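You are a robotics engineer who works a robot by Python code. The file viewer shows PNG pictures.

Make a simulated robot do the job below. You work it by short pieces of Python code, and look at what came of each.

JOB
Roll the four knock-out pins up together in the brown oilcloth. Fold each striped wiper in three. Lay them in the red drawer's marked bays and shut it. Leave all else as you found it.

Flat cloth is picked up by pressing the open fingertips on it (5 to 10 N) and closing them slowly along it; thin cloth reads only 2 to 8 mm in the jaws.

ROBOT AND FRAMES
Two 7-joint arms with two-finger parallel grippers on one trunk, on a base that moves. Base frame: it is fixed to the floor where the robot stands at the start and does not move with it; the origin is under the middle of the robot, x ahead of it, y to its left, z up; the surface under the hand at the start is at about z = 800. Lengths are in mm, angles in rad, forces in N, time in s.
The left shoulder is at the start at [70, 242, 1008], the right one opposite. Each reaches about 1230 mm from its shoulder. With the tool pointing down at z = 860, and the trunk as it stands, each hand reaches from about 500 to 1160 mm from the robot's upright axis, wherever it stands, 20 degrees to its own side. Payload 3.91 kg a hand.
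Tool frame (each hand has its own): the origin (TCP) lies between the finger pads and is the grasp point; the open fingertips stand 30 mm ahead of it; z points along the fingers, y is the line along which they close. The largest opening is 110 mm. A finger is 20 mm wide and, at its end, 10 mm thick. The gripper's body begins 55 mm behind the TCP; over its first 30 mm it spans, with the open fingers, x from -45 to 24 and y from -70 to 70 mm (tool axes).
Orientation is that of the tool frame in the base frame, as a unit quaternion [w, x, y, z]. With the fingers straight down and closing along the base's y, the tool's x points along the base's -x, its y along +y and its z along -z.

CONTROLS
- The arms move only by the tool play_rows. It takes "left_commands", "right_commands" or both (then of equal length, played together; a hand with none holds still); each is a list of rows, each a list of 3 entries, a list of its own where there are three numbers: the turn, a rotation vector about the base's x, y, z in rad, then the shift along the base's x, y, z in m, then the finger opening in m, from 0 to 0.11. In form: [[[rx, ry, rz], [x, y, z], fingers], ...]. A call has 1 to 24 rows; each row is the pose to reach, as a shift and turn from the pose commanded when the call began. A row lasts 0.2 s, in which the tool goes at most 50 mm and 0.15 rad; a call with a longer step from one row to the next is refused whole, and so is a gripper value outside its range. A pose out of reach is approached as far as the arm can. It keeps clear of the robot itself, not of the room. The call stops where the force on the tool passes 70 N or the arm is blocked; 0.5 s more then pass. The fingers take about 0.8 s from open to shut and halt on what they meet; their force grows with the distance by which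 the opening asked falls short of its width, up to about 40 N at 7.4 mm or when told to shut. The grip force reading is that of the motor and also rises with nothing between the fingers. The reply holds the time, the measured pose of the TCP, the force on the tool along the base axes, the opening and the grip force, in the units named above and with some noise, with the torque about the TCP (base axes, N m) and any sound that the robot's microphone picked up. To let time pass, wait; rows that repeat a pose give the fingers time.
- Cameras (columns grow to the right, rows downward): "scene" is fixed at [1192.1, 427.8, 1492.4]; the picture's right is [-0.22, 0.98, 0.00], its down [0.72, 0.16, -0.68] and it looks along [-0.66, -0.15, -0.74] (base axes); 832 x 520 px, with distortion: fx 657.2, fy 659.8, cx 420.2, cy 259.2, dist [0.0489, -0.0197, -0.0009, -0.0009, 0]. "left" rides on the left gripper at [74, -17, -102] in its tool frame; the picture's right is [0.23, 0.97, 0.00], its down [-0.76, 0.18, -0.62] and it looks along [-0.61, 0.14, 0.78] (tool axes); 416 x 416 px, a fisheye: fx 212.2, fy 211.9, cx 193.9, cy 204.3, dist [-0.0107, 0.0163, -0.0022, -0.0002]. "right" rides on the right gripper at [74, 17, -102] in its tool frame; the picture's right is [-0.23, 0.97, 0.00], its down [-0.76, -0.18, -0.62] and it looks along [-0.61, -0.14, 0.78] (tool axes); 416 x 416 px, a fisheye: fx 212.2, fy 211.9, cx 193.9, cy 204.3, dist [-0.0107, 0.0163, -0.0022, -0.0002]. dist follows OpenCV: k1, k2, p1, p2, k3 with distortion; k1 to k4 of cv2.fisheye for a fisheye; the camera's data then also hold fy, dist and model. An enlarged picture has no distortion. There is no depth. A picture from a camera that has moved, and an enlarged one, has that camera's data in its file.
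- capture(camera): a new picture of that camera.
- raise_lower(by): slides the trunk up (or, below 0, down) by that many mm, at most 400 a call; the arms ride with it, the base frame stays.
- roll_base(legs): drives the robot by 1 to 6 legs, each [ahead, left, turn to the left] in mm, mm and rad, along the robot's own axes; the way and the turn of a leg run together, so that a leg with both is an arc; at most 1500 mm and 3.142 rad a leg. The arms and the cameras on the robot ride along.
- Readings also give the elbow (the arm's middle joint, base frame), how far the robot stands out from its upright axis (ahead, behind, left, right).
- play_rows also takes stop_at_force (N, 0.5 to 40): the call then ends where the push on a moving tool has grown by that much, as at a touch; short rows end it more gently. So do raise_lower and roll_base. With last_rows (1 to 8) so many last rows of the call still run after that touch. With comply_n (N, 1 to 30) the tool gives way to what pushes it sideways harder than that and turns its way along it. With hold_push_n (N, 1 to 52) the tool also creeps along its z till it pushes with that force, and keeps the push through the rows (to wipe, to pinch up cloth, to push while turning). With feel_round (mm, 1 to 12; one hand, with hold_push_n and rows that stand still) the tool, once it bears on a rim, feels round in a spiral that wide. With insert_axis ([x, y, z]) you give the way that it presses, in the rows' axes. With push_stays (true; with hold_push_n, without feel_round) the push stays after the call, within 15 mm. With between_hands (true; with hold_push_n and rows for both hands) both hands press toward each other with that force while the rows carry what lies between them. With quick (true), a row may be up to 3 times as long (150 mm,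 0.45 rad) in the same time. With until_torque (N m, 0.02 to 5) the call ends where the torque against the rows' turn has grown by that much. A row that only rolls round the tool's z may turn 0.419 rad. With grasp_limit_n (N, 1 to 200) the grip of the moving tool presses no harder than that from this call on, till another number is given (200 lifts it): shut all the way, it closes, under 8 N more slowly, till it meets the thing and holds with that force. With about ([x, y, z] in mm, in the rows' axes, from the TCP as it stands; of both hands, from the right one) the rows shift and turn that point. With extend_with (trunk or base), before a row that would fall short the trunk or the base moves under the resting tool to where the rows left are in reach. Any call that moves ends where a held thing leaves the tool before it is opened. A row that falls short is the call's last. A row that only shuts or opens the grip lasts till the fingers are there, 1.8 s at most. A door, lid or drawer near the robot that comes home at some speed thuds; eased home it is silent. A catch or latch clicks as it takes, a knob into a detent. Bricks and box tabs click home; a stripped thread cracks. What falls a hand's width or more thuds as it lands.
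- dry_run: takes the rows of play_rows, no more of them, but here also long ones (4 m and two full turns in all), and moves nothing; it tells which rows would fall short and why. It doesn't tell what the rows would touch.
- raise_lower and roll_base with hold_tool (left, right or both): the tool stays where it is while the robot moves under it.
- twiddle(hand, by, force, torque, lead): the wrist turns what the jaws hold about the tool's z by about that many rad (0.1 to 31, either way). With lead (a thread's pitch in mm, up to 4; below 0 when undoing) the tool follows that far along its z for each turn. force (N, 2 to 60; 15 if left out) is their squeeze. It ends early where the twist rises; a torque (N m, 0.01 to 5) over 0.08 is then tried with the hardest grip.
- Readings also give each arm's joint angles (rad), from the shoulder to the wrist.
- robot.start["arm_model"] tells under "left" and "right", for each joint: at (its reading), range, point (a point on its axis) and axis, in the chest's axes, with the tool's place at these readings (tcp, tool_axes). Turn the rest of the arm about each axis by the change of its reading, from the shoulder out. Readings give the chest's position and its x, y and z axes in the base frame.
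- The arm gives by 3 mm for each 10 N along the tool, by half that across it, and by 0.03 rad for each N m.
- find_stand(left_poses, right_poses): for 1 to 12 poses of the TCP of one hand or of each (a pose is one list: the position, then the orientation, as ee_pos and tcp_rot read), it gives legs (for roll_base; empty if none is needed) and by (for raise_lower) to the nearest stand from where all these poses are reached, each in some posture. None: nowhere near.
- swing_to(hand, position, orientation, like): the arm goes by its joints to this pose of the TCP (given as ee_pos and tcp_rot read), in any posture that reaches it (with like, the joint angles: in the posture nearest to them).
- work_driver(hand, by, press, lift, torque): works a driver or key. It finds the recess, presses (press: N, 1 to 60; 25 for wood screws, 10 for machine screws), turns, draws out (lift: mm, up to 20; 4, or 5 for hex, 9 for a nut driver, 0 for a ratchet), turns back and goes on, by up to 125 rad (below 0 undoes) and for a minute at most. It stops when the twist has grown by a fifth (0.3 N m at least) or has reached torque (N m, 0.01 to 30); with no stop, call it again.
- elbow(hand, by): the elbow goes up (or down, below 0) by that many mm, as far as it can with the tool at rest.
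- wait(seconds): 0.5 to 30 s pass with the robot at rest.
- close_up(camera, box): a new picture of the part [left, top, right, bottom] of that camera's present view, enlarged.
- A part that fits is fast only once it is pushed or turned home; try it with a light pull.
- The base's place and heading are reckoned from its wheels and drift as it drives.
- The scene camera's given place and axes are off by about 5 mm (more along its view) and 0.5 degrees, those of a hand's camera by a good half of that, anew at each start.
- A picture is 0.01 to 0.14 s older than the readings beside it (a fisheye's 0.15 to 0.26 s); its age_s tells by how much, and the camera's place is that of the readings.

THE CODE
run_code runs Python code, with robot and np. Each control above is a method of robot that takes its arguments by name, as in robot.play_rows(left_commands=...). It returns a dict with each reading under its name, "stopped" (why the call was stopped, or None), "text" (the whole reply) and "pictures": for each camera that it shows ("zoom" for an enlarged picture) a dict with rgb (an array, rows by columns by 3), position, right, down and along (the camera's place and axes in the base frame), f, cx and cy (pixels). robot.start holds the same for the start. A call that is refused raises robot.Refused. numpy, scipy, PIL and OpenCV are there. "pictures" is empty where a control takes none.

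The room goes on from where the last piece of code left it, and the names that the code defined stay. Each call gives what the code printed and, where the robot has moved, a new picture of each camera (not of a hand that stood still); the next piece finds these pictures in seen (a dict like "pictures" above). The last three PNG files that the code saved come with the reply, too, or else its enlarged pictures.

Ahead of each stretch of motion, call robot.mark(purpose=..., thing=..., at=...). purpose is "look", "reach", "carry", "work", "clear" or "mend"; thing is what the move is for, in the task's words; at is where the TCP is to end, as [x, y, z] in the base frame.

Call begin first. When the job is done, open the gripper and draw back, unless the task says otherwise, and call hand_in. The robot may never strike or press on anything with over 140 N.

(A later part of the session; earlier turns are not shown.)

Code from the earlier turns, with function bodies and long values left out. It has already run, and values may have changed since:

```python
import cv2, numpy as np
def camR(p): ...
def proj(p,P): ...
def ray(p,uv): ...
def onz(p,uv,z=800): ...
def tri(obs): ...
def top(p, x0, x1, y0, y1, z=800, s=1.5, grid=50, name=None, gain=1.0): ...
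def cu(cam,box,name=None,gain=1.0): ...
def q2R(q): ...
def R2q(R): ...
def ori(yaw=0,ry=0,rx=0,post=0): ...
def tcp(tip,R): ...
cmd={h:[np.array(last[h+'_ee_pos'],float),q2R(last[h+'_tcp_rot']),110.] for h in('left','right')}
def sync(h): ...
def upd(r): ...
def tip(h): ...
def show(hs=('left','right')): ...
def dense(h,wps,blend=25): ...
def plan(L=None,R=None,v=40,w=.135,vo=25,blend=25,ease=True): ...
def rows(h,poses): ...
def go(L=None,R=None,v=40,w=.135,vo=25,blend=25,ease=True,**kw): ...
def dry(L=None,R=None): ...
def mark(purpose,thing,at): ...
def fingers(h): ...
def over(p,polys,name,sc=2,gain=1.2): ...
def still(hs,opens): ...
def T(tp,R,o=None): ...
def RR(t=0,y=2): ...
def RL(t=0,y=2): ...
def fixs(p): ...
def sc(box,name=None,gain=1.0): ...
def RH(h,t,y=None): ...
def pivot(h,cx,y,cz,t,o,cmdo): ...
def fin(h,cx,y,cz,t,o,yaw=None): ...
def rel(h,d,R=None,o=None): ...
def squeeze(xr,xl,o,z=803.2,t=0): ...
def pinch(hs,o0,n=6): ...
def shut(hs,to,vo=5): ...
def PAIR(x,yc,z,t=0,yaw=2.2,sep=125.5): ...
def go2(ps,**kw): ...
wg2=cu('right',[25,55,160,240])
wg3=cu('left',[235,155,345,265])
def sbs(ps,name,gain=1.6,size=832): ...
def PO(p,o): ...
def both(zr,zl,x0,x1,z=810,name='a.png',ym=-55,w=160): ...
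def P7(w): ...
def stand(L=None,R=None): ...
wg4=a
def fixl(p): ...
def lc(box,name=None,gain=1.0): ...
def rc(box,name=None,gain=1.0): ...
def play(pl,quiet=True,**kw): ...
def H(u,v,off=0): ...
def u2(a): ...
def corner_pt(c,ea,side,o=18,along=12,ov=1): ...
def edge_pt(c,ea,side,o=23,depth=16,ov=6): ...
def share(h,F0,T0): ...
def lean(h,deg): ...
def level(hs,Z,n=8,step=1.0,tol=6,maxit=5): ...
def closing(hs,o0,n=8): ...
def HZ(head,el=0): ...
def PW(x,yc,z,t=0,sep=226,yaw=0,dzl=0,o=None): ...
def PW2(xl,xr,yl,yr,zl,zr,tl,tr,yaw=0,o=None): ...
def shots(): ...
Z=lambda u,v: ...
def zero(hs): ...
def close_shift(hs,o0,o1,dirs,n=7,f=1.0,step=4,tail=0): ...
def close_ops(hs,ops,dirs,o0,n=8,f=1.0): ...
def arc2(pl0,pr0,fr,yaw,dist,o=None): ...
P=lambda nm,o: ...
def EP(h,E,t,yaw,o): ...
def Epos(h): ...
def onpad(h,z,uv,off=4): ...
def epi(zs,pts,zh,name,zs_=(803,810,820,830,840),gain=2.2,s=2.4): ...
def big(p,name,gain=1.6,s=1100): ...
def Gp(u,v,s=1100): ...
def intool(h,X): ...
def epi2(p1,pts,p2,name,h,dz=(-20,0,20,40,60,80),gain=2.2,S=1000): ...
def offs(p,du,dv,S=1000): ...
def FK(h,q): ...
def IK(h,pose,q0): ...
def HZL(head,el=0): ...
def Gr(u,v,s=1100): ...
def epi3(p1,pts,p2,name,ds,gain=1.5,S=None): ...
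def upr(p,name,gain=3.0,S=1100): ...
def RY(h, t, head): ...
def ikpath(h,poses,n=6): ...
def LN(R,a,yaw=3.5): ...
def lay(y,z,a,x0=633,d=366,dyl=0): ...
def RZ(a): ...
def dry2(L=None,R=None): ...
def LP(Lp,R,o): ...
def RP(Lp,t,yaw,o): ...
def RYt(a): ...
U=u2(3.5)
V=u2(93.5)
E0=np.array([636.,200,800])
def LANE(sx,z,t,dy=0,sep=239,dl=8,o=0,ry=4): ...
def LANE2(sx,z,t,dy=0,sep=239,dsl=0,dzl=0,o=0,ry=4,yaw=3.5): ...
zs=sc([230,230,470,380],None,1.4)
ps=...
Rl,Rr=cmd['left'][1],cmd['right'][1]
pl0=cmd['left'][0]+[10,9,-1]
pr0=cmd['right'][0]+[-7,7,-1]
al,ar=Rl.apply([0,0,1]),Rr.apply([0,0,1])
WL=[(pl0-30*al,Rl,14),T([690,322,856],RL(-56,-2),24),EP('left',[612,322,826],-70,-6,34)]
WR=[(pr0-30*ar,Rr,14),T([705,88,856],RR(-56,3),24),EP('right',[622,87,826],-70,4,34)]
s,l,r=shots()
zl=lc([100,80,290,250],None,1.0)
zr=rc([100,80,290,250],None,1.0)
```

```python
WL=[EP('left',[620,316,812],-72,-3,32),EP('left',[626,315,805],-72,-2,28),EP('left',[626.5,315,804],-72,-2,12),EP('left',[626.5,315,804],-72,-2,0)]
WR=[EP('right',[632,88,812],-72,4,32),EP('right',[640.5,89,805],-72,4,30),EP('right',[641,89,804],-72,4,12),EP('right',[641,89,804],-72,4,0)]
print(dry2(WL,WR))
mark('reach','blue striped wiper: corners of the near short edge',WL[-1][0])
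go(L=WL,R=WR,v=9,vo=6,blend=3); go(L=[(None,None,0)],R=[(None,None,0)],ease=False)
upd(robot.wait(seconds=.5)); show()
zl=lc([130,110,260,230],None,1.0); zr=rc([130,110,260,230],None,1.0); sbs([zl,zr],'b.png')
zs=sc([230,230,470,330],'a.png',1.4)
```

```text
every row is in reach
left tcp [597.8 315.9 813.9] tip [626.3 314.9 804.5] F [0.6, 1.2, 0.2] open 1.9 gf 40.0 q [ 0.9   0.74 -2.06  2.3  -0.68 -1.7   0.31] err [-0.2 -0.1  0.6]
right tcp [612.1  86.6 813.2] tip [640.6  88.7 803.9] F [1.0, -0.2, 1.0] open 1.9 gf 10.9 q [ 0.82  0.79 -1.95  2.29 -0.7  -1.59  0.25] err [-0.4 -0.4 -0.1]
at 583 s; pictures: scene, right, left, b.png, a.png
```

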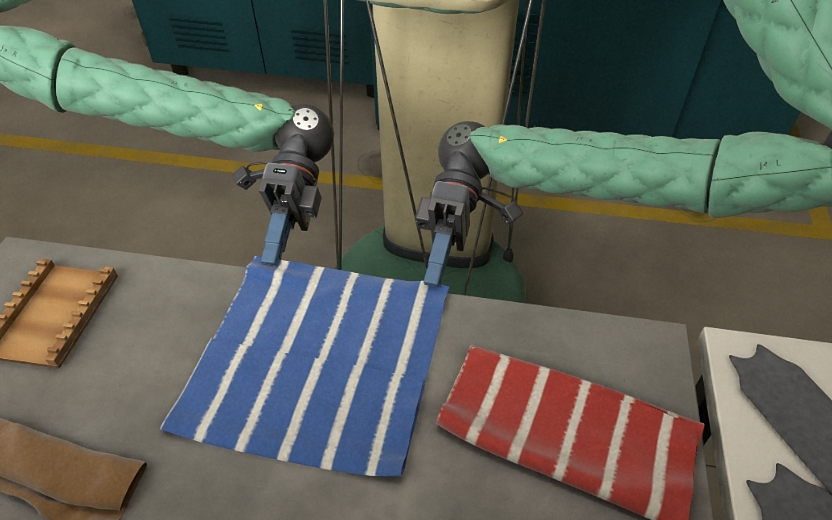

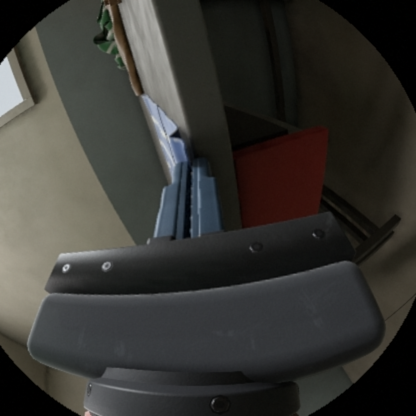

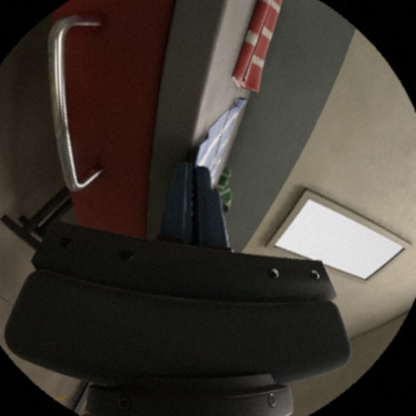

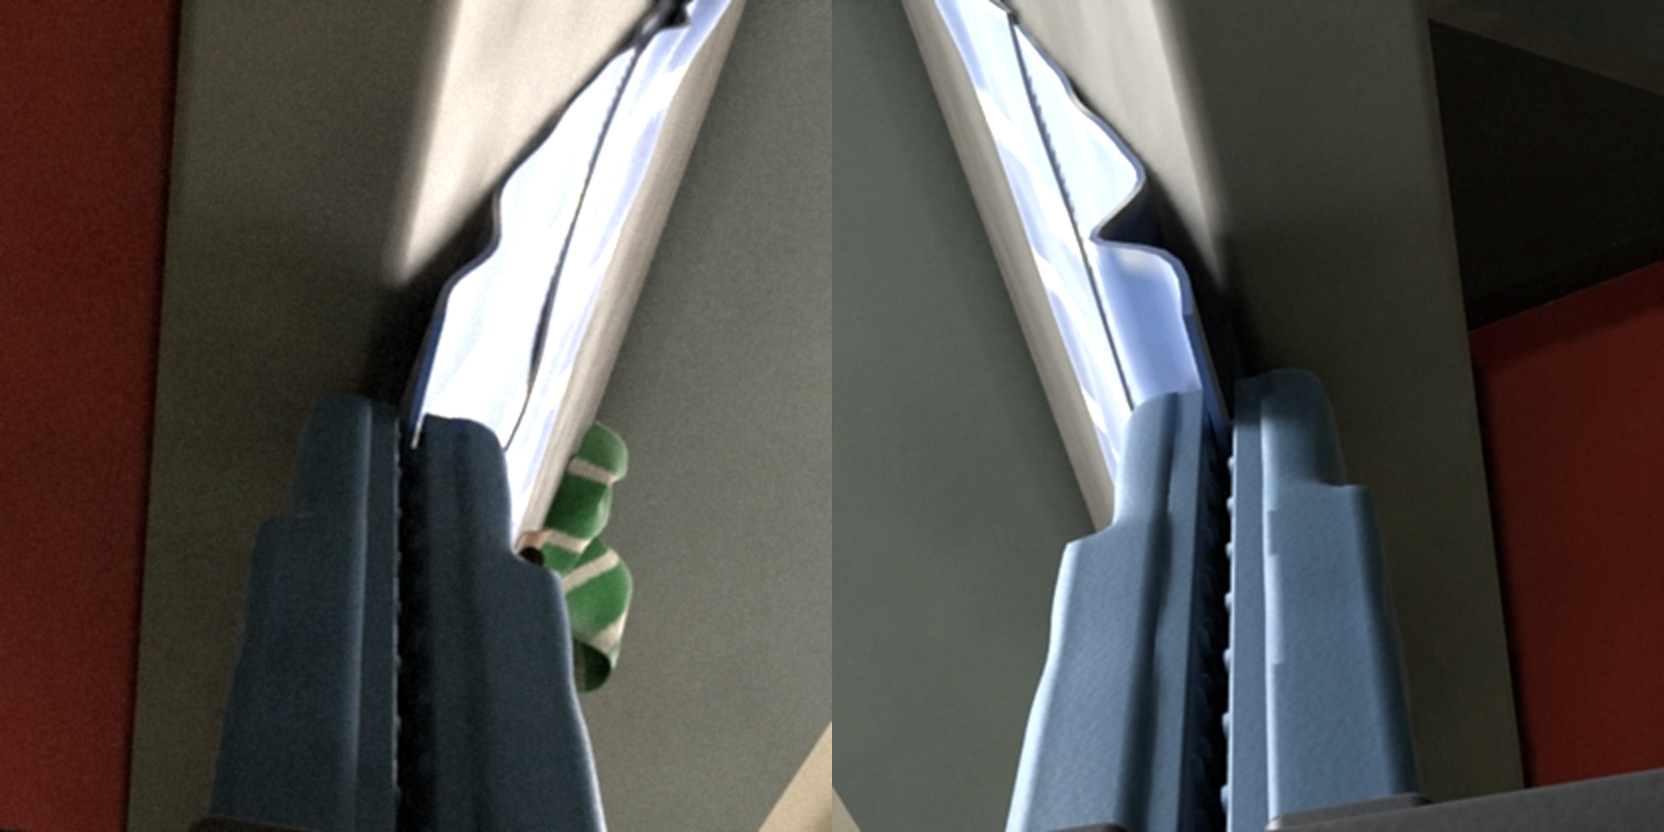

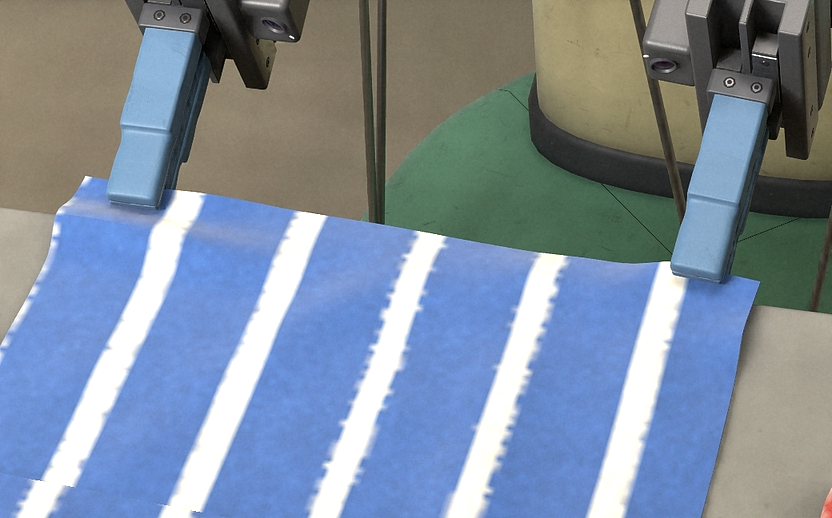

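```python
def F2(xl,xr,z,t,yl,yr,al=0,ar=3,o=0): return T([xl,yl,z],RL(t,al),o),T([xr,yr,z],RR(t,ar),o)
ps=[F2(637,650,833,-62,315,89,-2,4),F2(686,696,888,-40,315.5,89,-1,3),F2(762,768,920,-8,316,89.5,0,2),F2(833,836,895,22,316.5,90,0,1),F2(871,872,856,40,317,90,0,1),F2(883,884,832,46,317,90,0,1)]
print(dry2([p[0] for p in ps],[p[1] for p in ps]))
mark('work','blue striped wiper: fold the near third over',ps[-1][0][0])
go2(ps,v=[16,22,22,22,18,10],w=.11,blend=15)
upd(robot.wait(seconds=.5)); show()
s,l,r=shots()
top(s,700,960,0,420,z=808,s=2.5,grid=50,name='a.png',gain=1.4); sbs([l,r],'b.png')
```

```text
every row is in reach
left tcp [904.9 317.1 852.5] tip [883.2 317.2 831.8] F [1.0, 0.4, 0.4] open 1.9 gf 40.2 q [ 1.24  0.43 -1.62  1.21  1.92 -1.85 -0.75] err [ 0.3  0.1 -0.3]
right tcp [905.6  90.7 852.5] tip [884.1  90.3 831.6] F [-0.1, -0.1, 0.2] open 1.9 gf 10.9 q [ 1.26  0.43 -1.66  1.22  1.94 -1.84 -0.77] err [ 0.   0.3 -0.3]
at 589 s; pictures: scene, right, left, a.png, b.png
```

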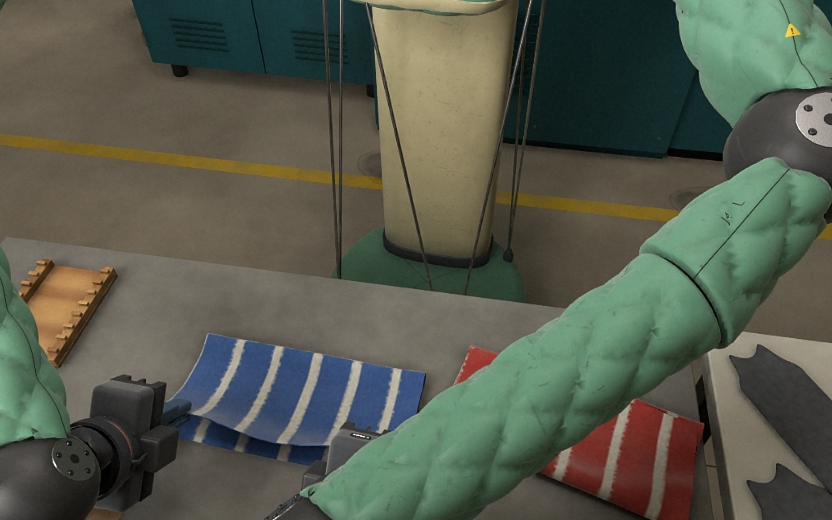

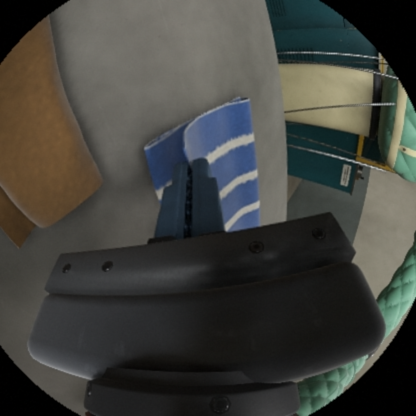

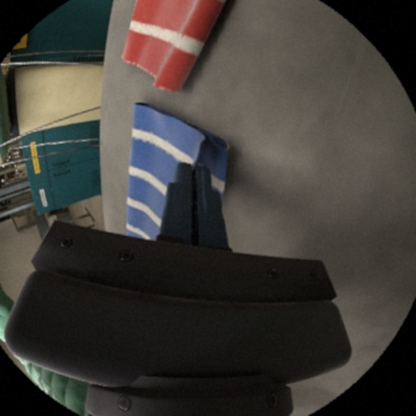

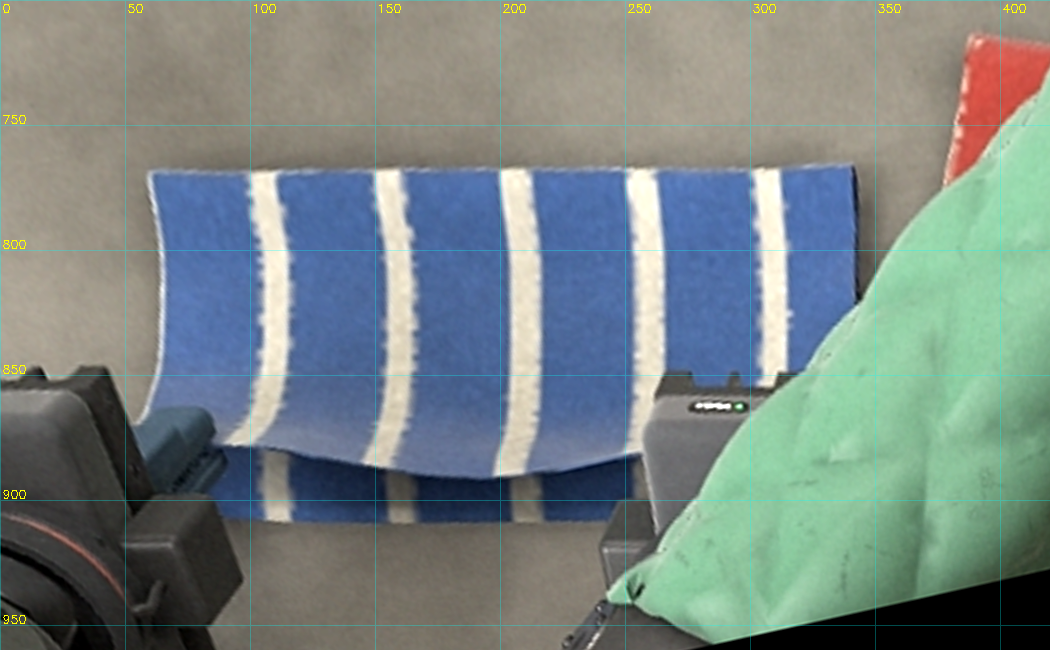

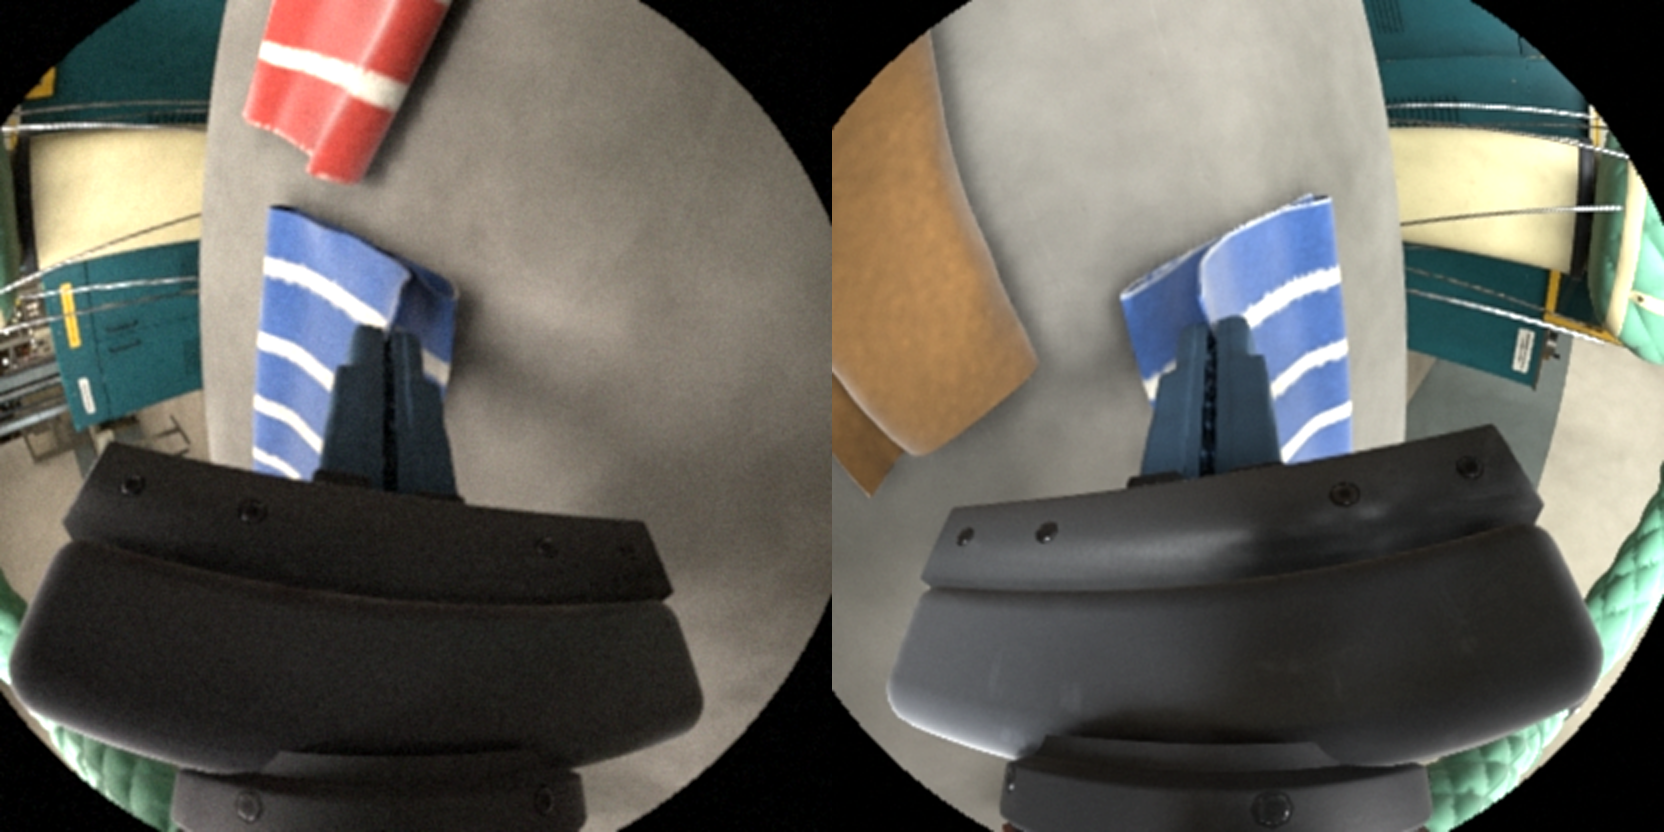

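```python
Rl,Rr=cmd['left'][1],cmd['right'][1]
pl0=cmd['left'][0]+[5,1,-2]; pr0=cmd['right'][0]+[5,2,-2]
go(L=[(pl0,Rl,0)],R=[(pr0,Rr,0)],v=7,ease=False)
al,ar=Rl.apply([0,0,1]),Rr.apply([0,0,1])
mark('clear','blue striped wiper',pl0-25*al)
go(L=[(pl0,Rl,12)],R=[(pr0,Rr,12)],vo=6,ease=False)
WL=[(pl0-22*al,Rl,12),T([885,308,848],RL(22,0),12),T([858,300,826],RL(0,0),12)]
WR=[(pr0-22*ar,Rr,12),T([885,102,848],RR(22,0),12),T([858,112,826],RR(0,0),12)]
mark('reach','blue striped wiper: folded, to slide it clear',WL[-1][0])
go(L=WL,R=WR,v=[10,20,16],w=.12,blend=8)
upd(robot.wait(seconds=.5)); show()
s,l,r=shots()
top(s,700,960,0,420,z=808,s=2.5,grid=50,name='a.png',gain=1.4); sbs([l,r],'b.png')
```

```text
left tcp [857.4 300.  856.8] tip [857.4 300.1 826.8] F [1.0, 0.4, 0.3] open 11.5 gf 0.0 q [ 1.3   0.64 -1.7   1.79  1.28 -1.34 -0.37] err [-0.6  0.   0.8]
right tcp [857.8 112.1 856.6] tip [857.8 112.1 826.6] F [0.2, -0.3, 0.2] open 11.8 gf 0.1 q [ 1.32  0.62 -1.73  1.78  1.29 -1.32 -0.36] err [-0.2  0.1  0.6]
at 594 s; pictures: scene, right, left, a.png, b.png
```

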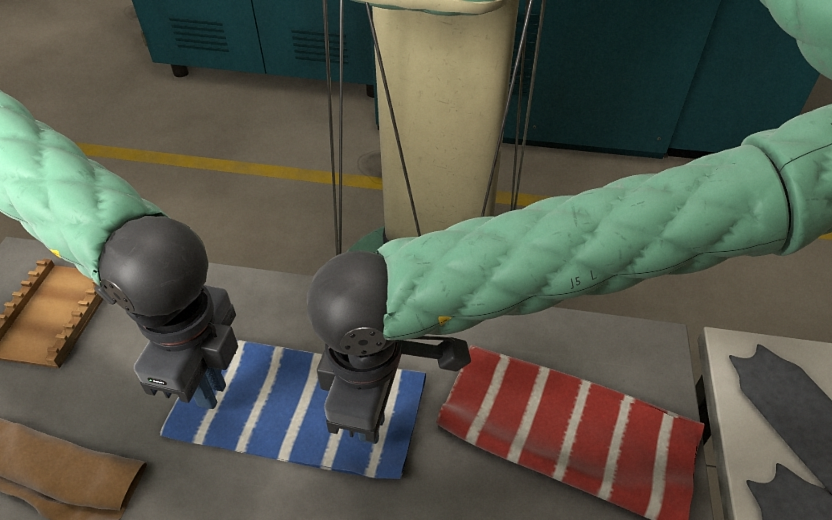

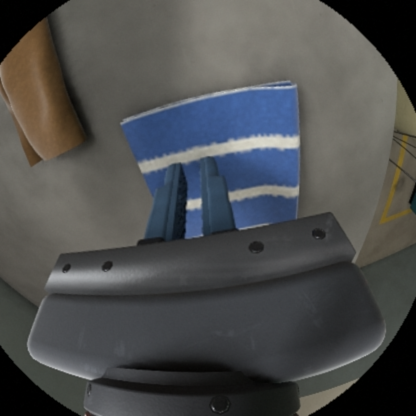

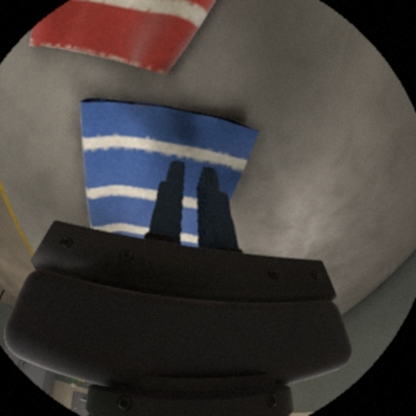

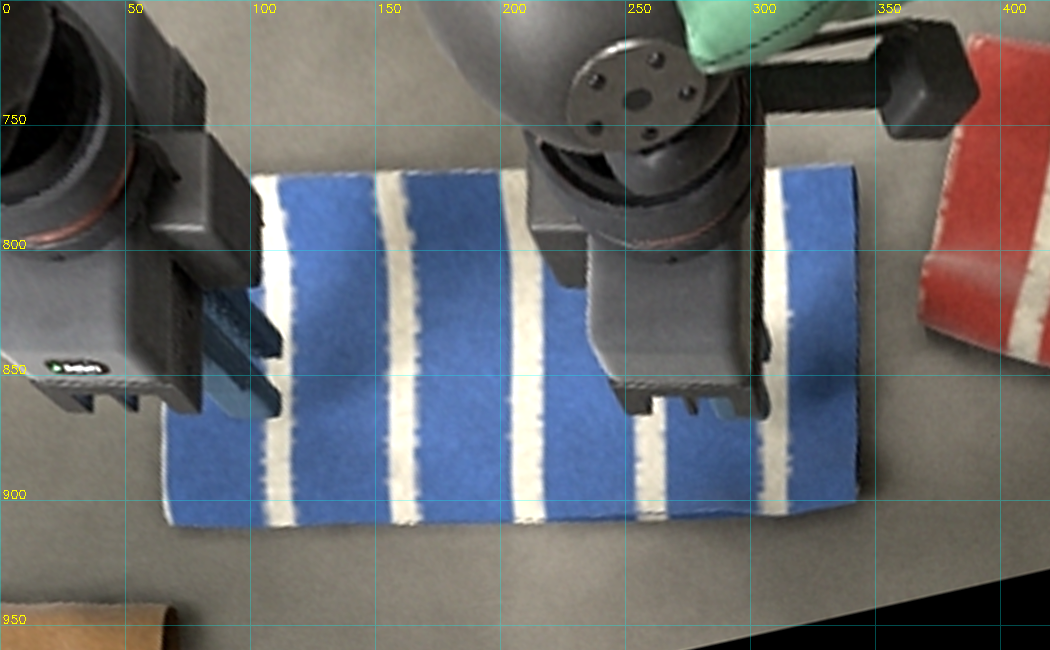

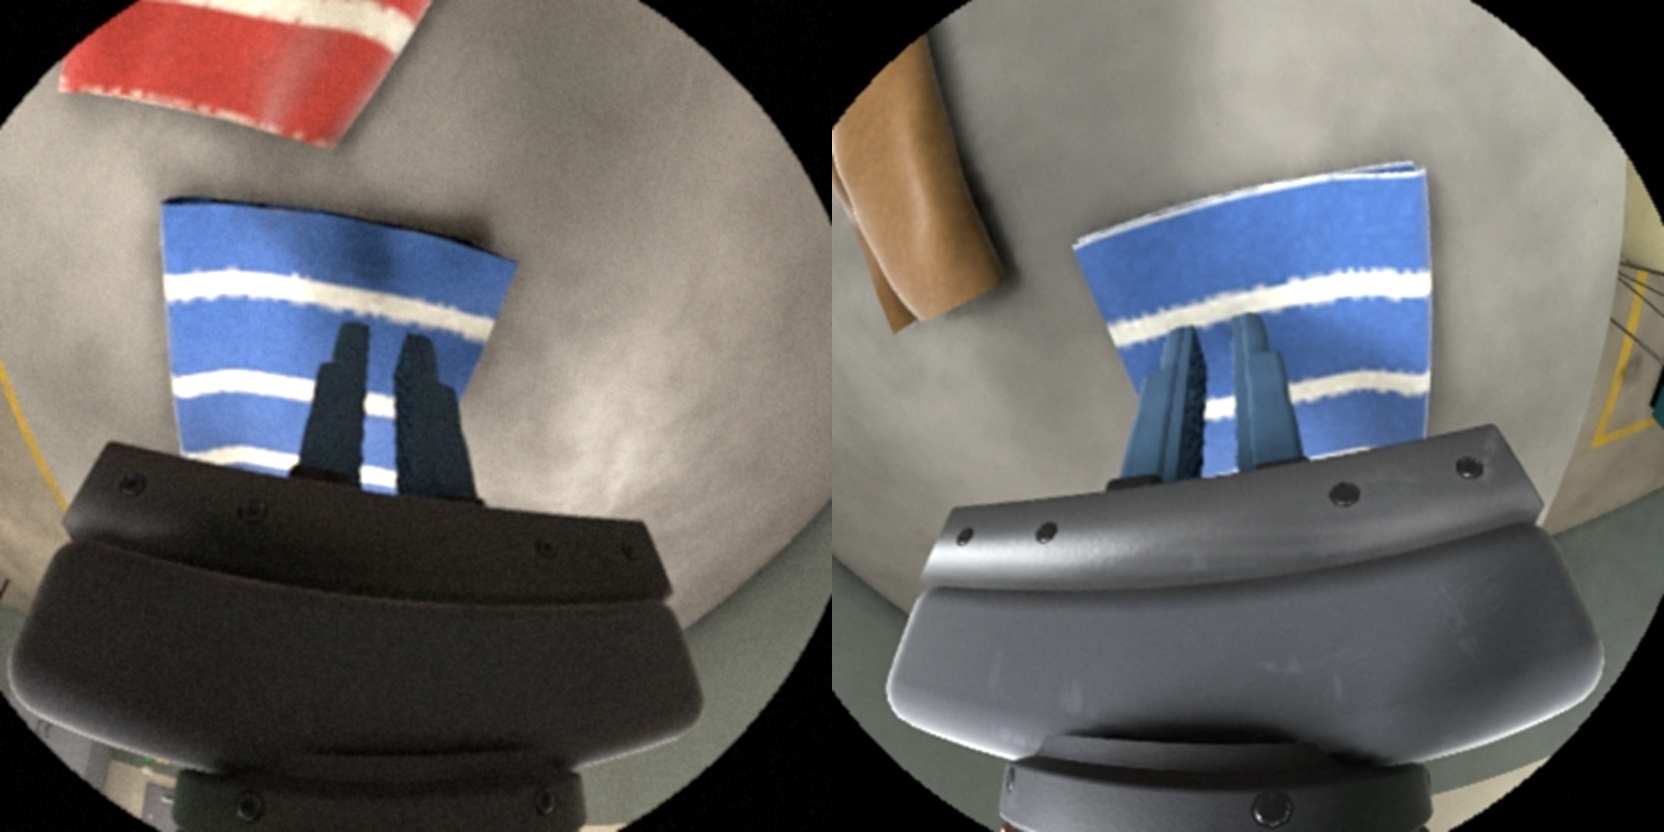

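```python
mark('carry','blue striped wiper: slide it to the back of the bench',[1140,315,835])
go(L=[T([858,300,809],RL(0,0),12),T([858,300,804.5],RL(0,0),12)],R=[T([858,112,809],RR(0,0),12),T([858,112,804.5],RR(0,0),12)],v=[10,4],blend=1)
show()
r_=go(L=[rel('left',[30,14,0])],R=[rel('right',[30,14,0])],v=8,hold_push_n=3)
show()
s,l,r=shots(); sbs([l,r],'b.png')
```

```text
left tcp [858.  299.9 834.8] tip [858.  300.  804.8] F [1.0, 0.3, 0.4] open 11.5 gf 0.2 q [ 1.27  0.63 -1.7   1.76  1.25 -1.32 -0.38] err [ 0.  -0.1  0.3]
right tcp [858.2 112.3 835. ] tip [858.1 112.3 805. ] F [-0.5, -0.1, -0.3] open 11.8 gf 0.0 q [ 1.3   0.62 -1.74  1.76  1.27 -1.3  -0.36] err [0.2 0.3 0.5]
left tcp [887.5 314.  833.1] tip [887.5 314.  803.1] F [0.3, 0.2, 2.9] open 11.5 gf 0.0 q [ 1.27  0.62 -1.69  1.7   1.28 -1.32 -0.45] err [0. 0. 0.]
right tcp [888.1 125.9 832.7] tip [888.  125.9 802.7] F [-1.5, -0.8, 4.4] open 11.8 gf 0.0 q [ 1.3   0.57 -1.72  1.68  1.29 -1.31 -0.4 ] err [0. 0. 0.]
at 596 s; pictures: scene, right, left, b.png
```

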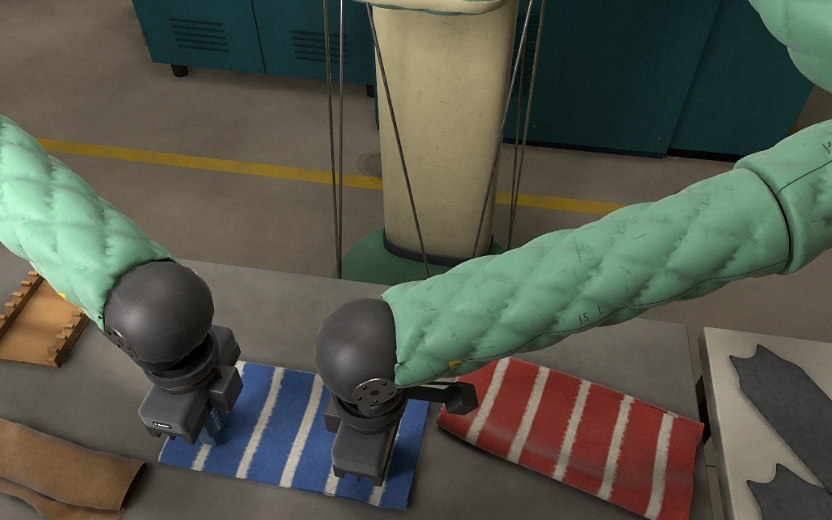

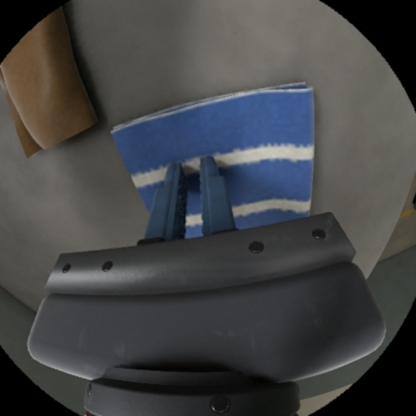

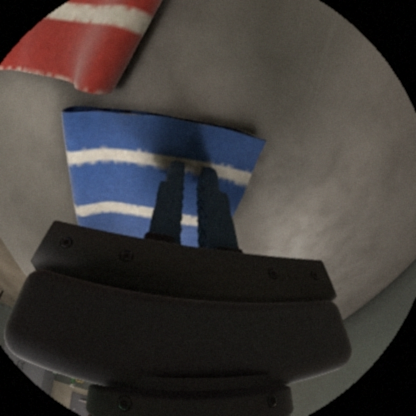

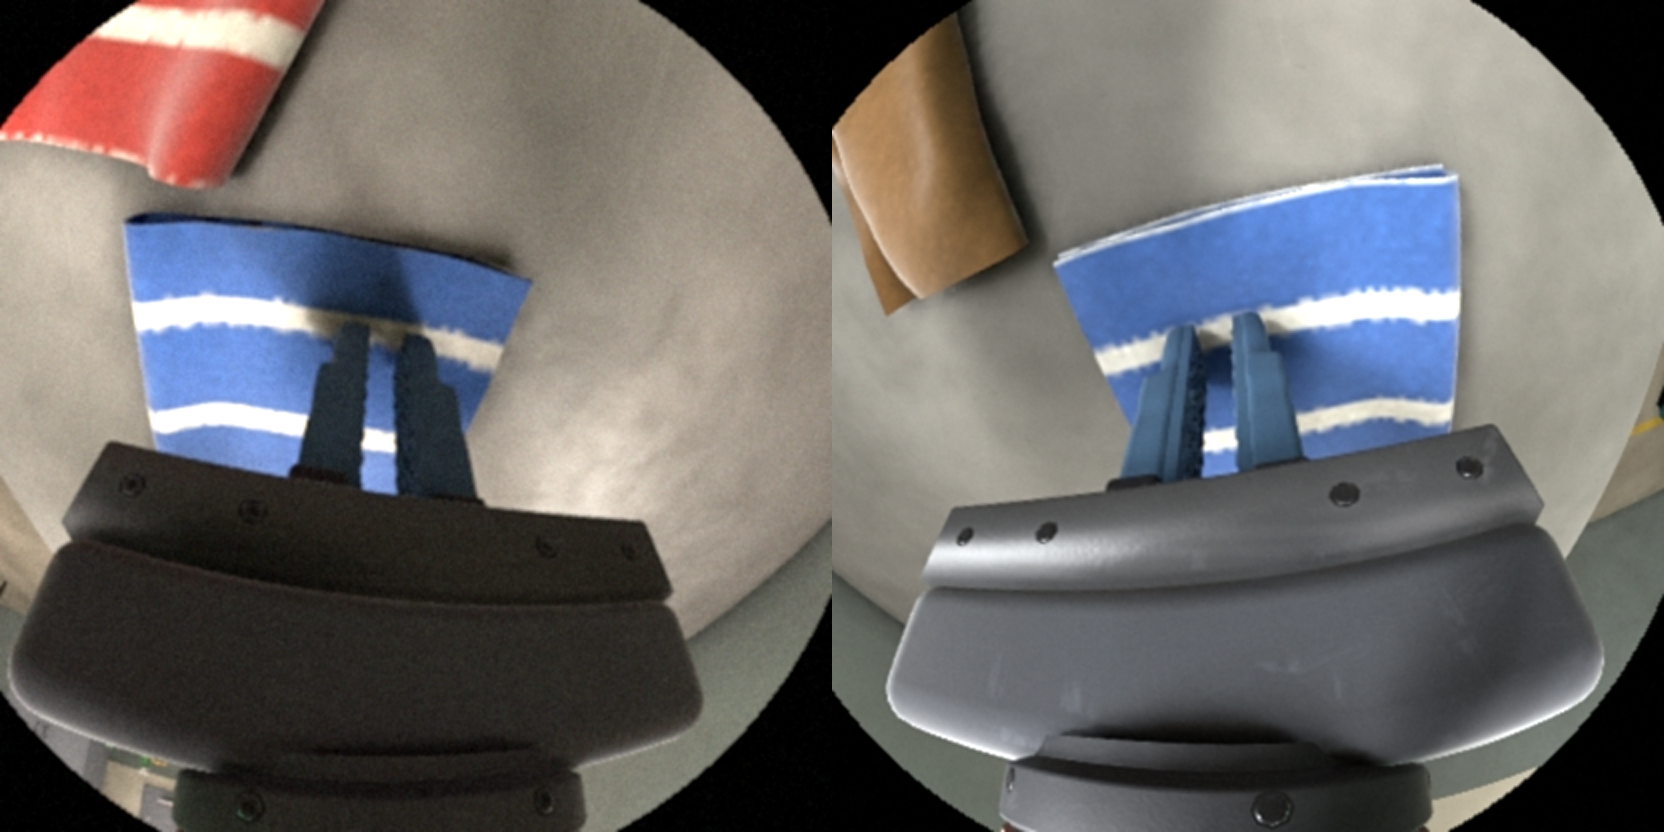

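```python
WL=[rel('left',[252,6,0])]; WR=[rel('right',[252,6,0])]
print(dry2([(WL[0][0],cmd['left'][1],0)],[(WR[0][0],cmd['right'][1],0)]))
r_=go(L=WL,R=WR,v=20,hold_push_n=2.5)
show()
mark('clear','blue striped wiper',[1100,60,950])
go(L=[rel('left',[0,0,25]),T([1060,300,930],RL(-5,0),12)],R=[rel('right',[0,0,25]),T([1130,30,930],RR(-10,0),30)],v=[14,30],blend=10)
upd(robot.wait(seconds=.5)); show()
s,l,r=shots(); sbs([l,r],'b.png')
top(r,1000,1400,-330,120,z=810,s=2.5,grid=50,name='a.png',gain=1.6);
```

```text
every row is in reach
left tcp [1139.7  320.9  833.3] tip [1139.7  320.9  803.3] F [0.6, 0.4, 1.8] open 11.5 gf 0.1 q [ 1.28  0.28 -1.55  0.87  1.39 -1.34 -0.98] err [0. 0. 0.]
right tcp [1140.6  132.3  832.9] tip [1140.4  132.2  802.9] F [-1.0, -0.5, 2.9] open 11.8 gf 0.0 q [ 1.29  0.22 -1.58  0.82  1.41 -1.33 -0.94] err [0. 0. 0.]
left tcp [1057.   299.3  960.1] tip [1059.6  299.3  930.2] F [0.5, 0.7, 0.2] open 11.5 gf 0.0 q [ 1.38  0.48 -1.54  1.37  1.34 -1.41 -0.67] err [-0.4 -0.7  0.2]
right tcp [1124.4   29.6  958.6] tip [1129.8   29.8  929.1] F [-0.2, -0.2, 0.0] open 28.9 gf 0.1 q [ 1.4   0.51 -1.56  1.23  1.32 -1.31 -0.82] err [-0.4 -0.4 -0.9]
at 603 s; pictures: scene, right, left, b.png, a.png
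```

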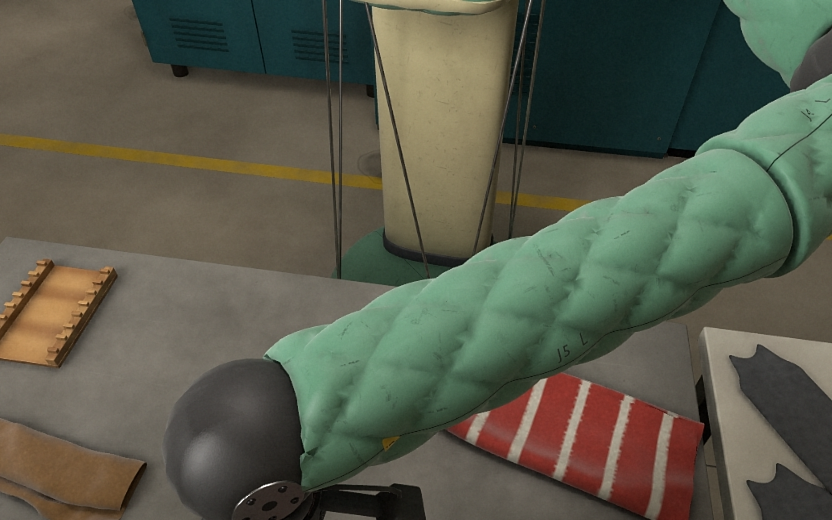

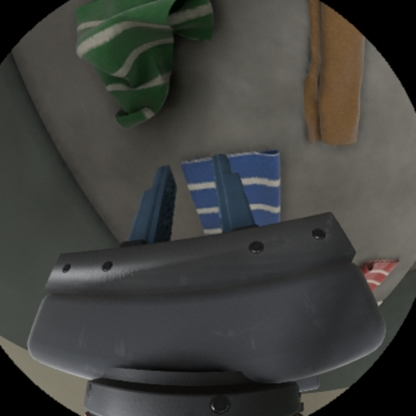

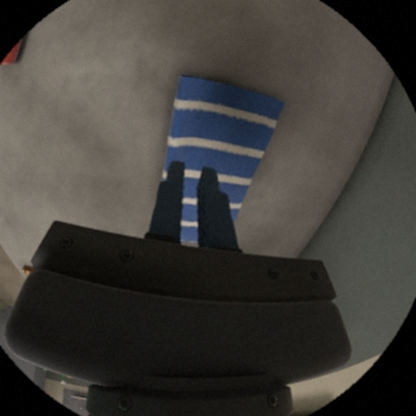

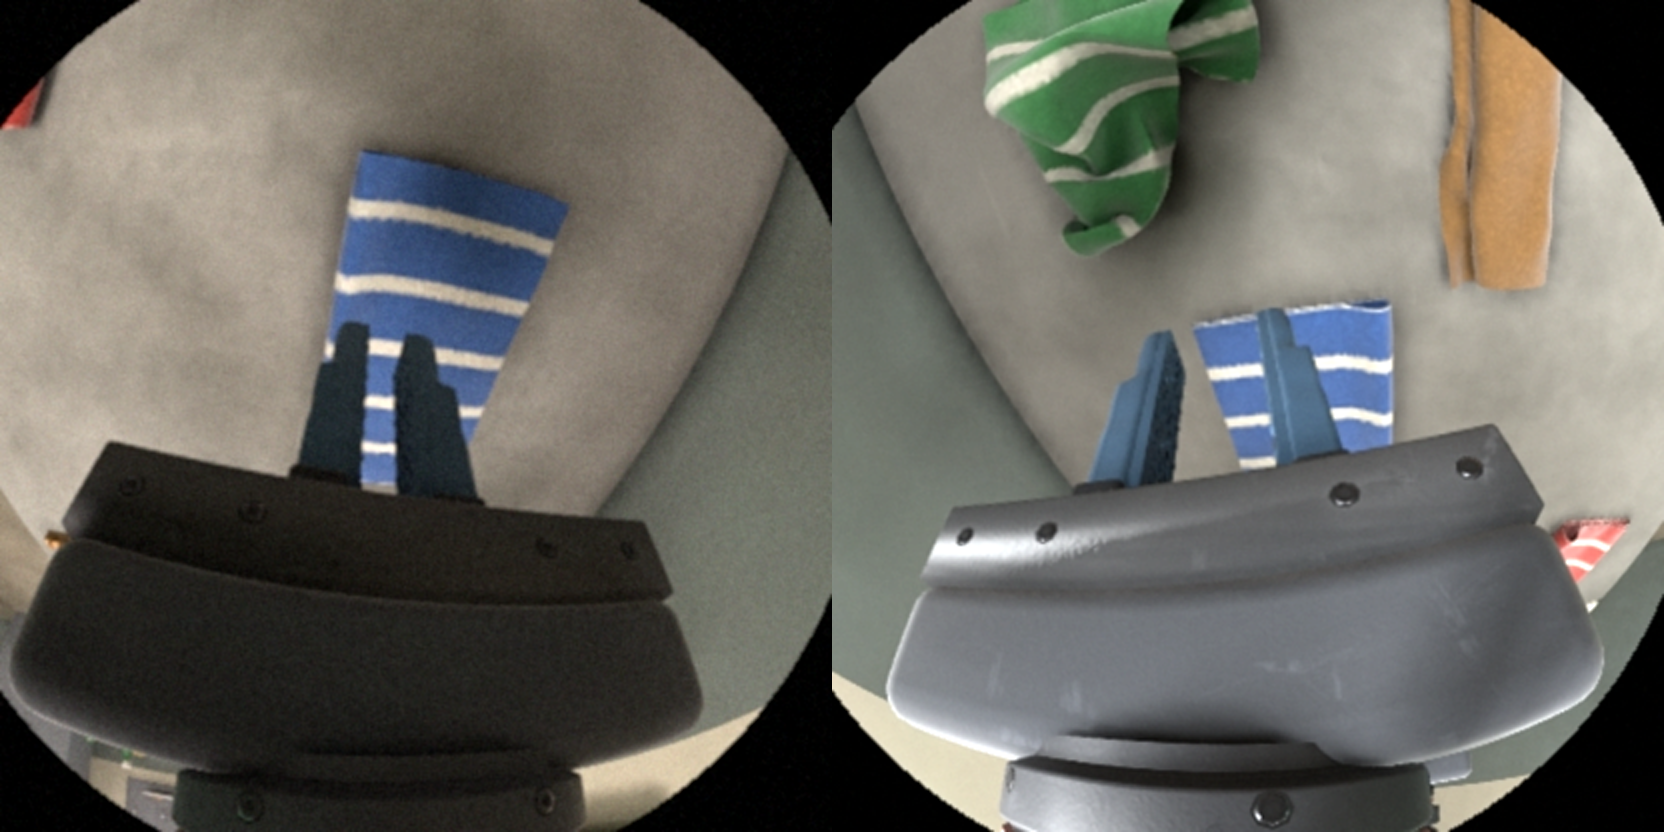

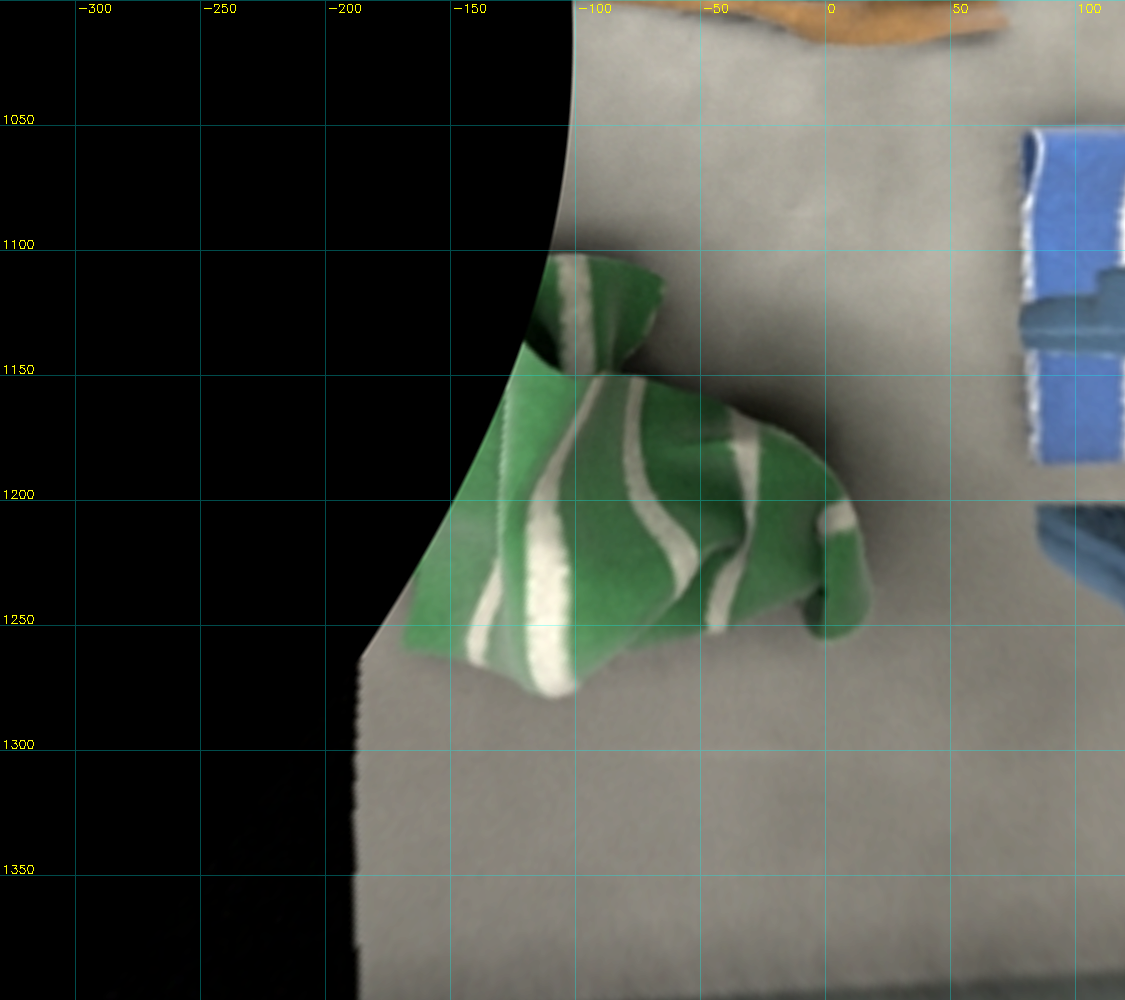

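```python
g0=r; gz0=rc([60,0,230,140],None,1.0); big(gz0,'a.png',1.8)
for n in ('wg2','wg3','wg4'): print(n,np.round(globals()[n]['position']),globals()[n]['rgb'].shape)
sbs([wg2,wg3],'b.png',1.8); big(wg4,'c.png',1.8)
```

```text
wg2 [1024. -187. 1048.] (416, 416, 3)
wg3 [1013.   83. 1046.] (416, 416, 3)
wg4 [ 919. -190. 1294.] (416, 416, 3)
at 603 s; pictures: a.png, b.png, c.png
```

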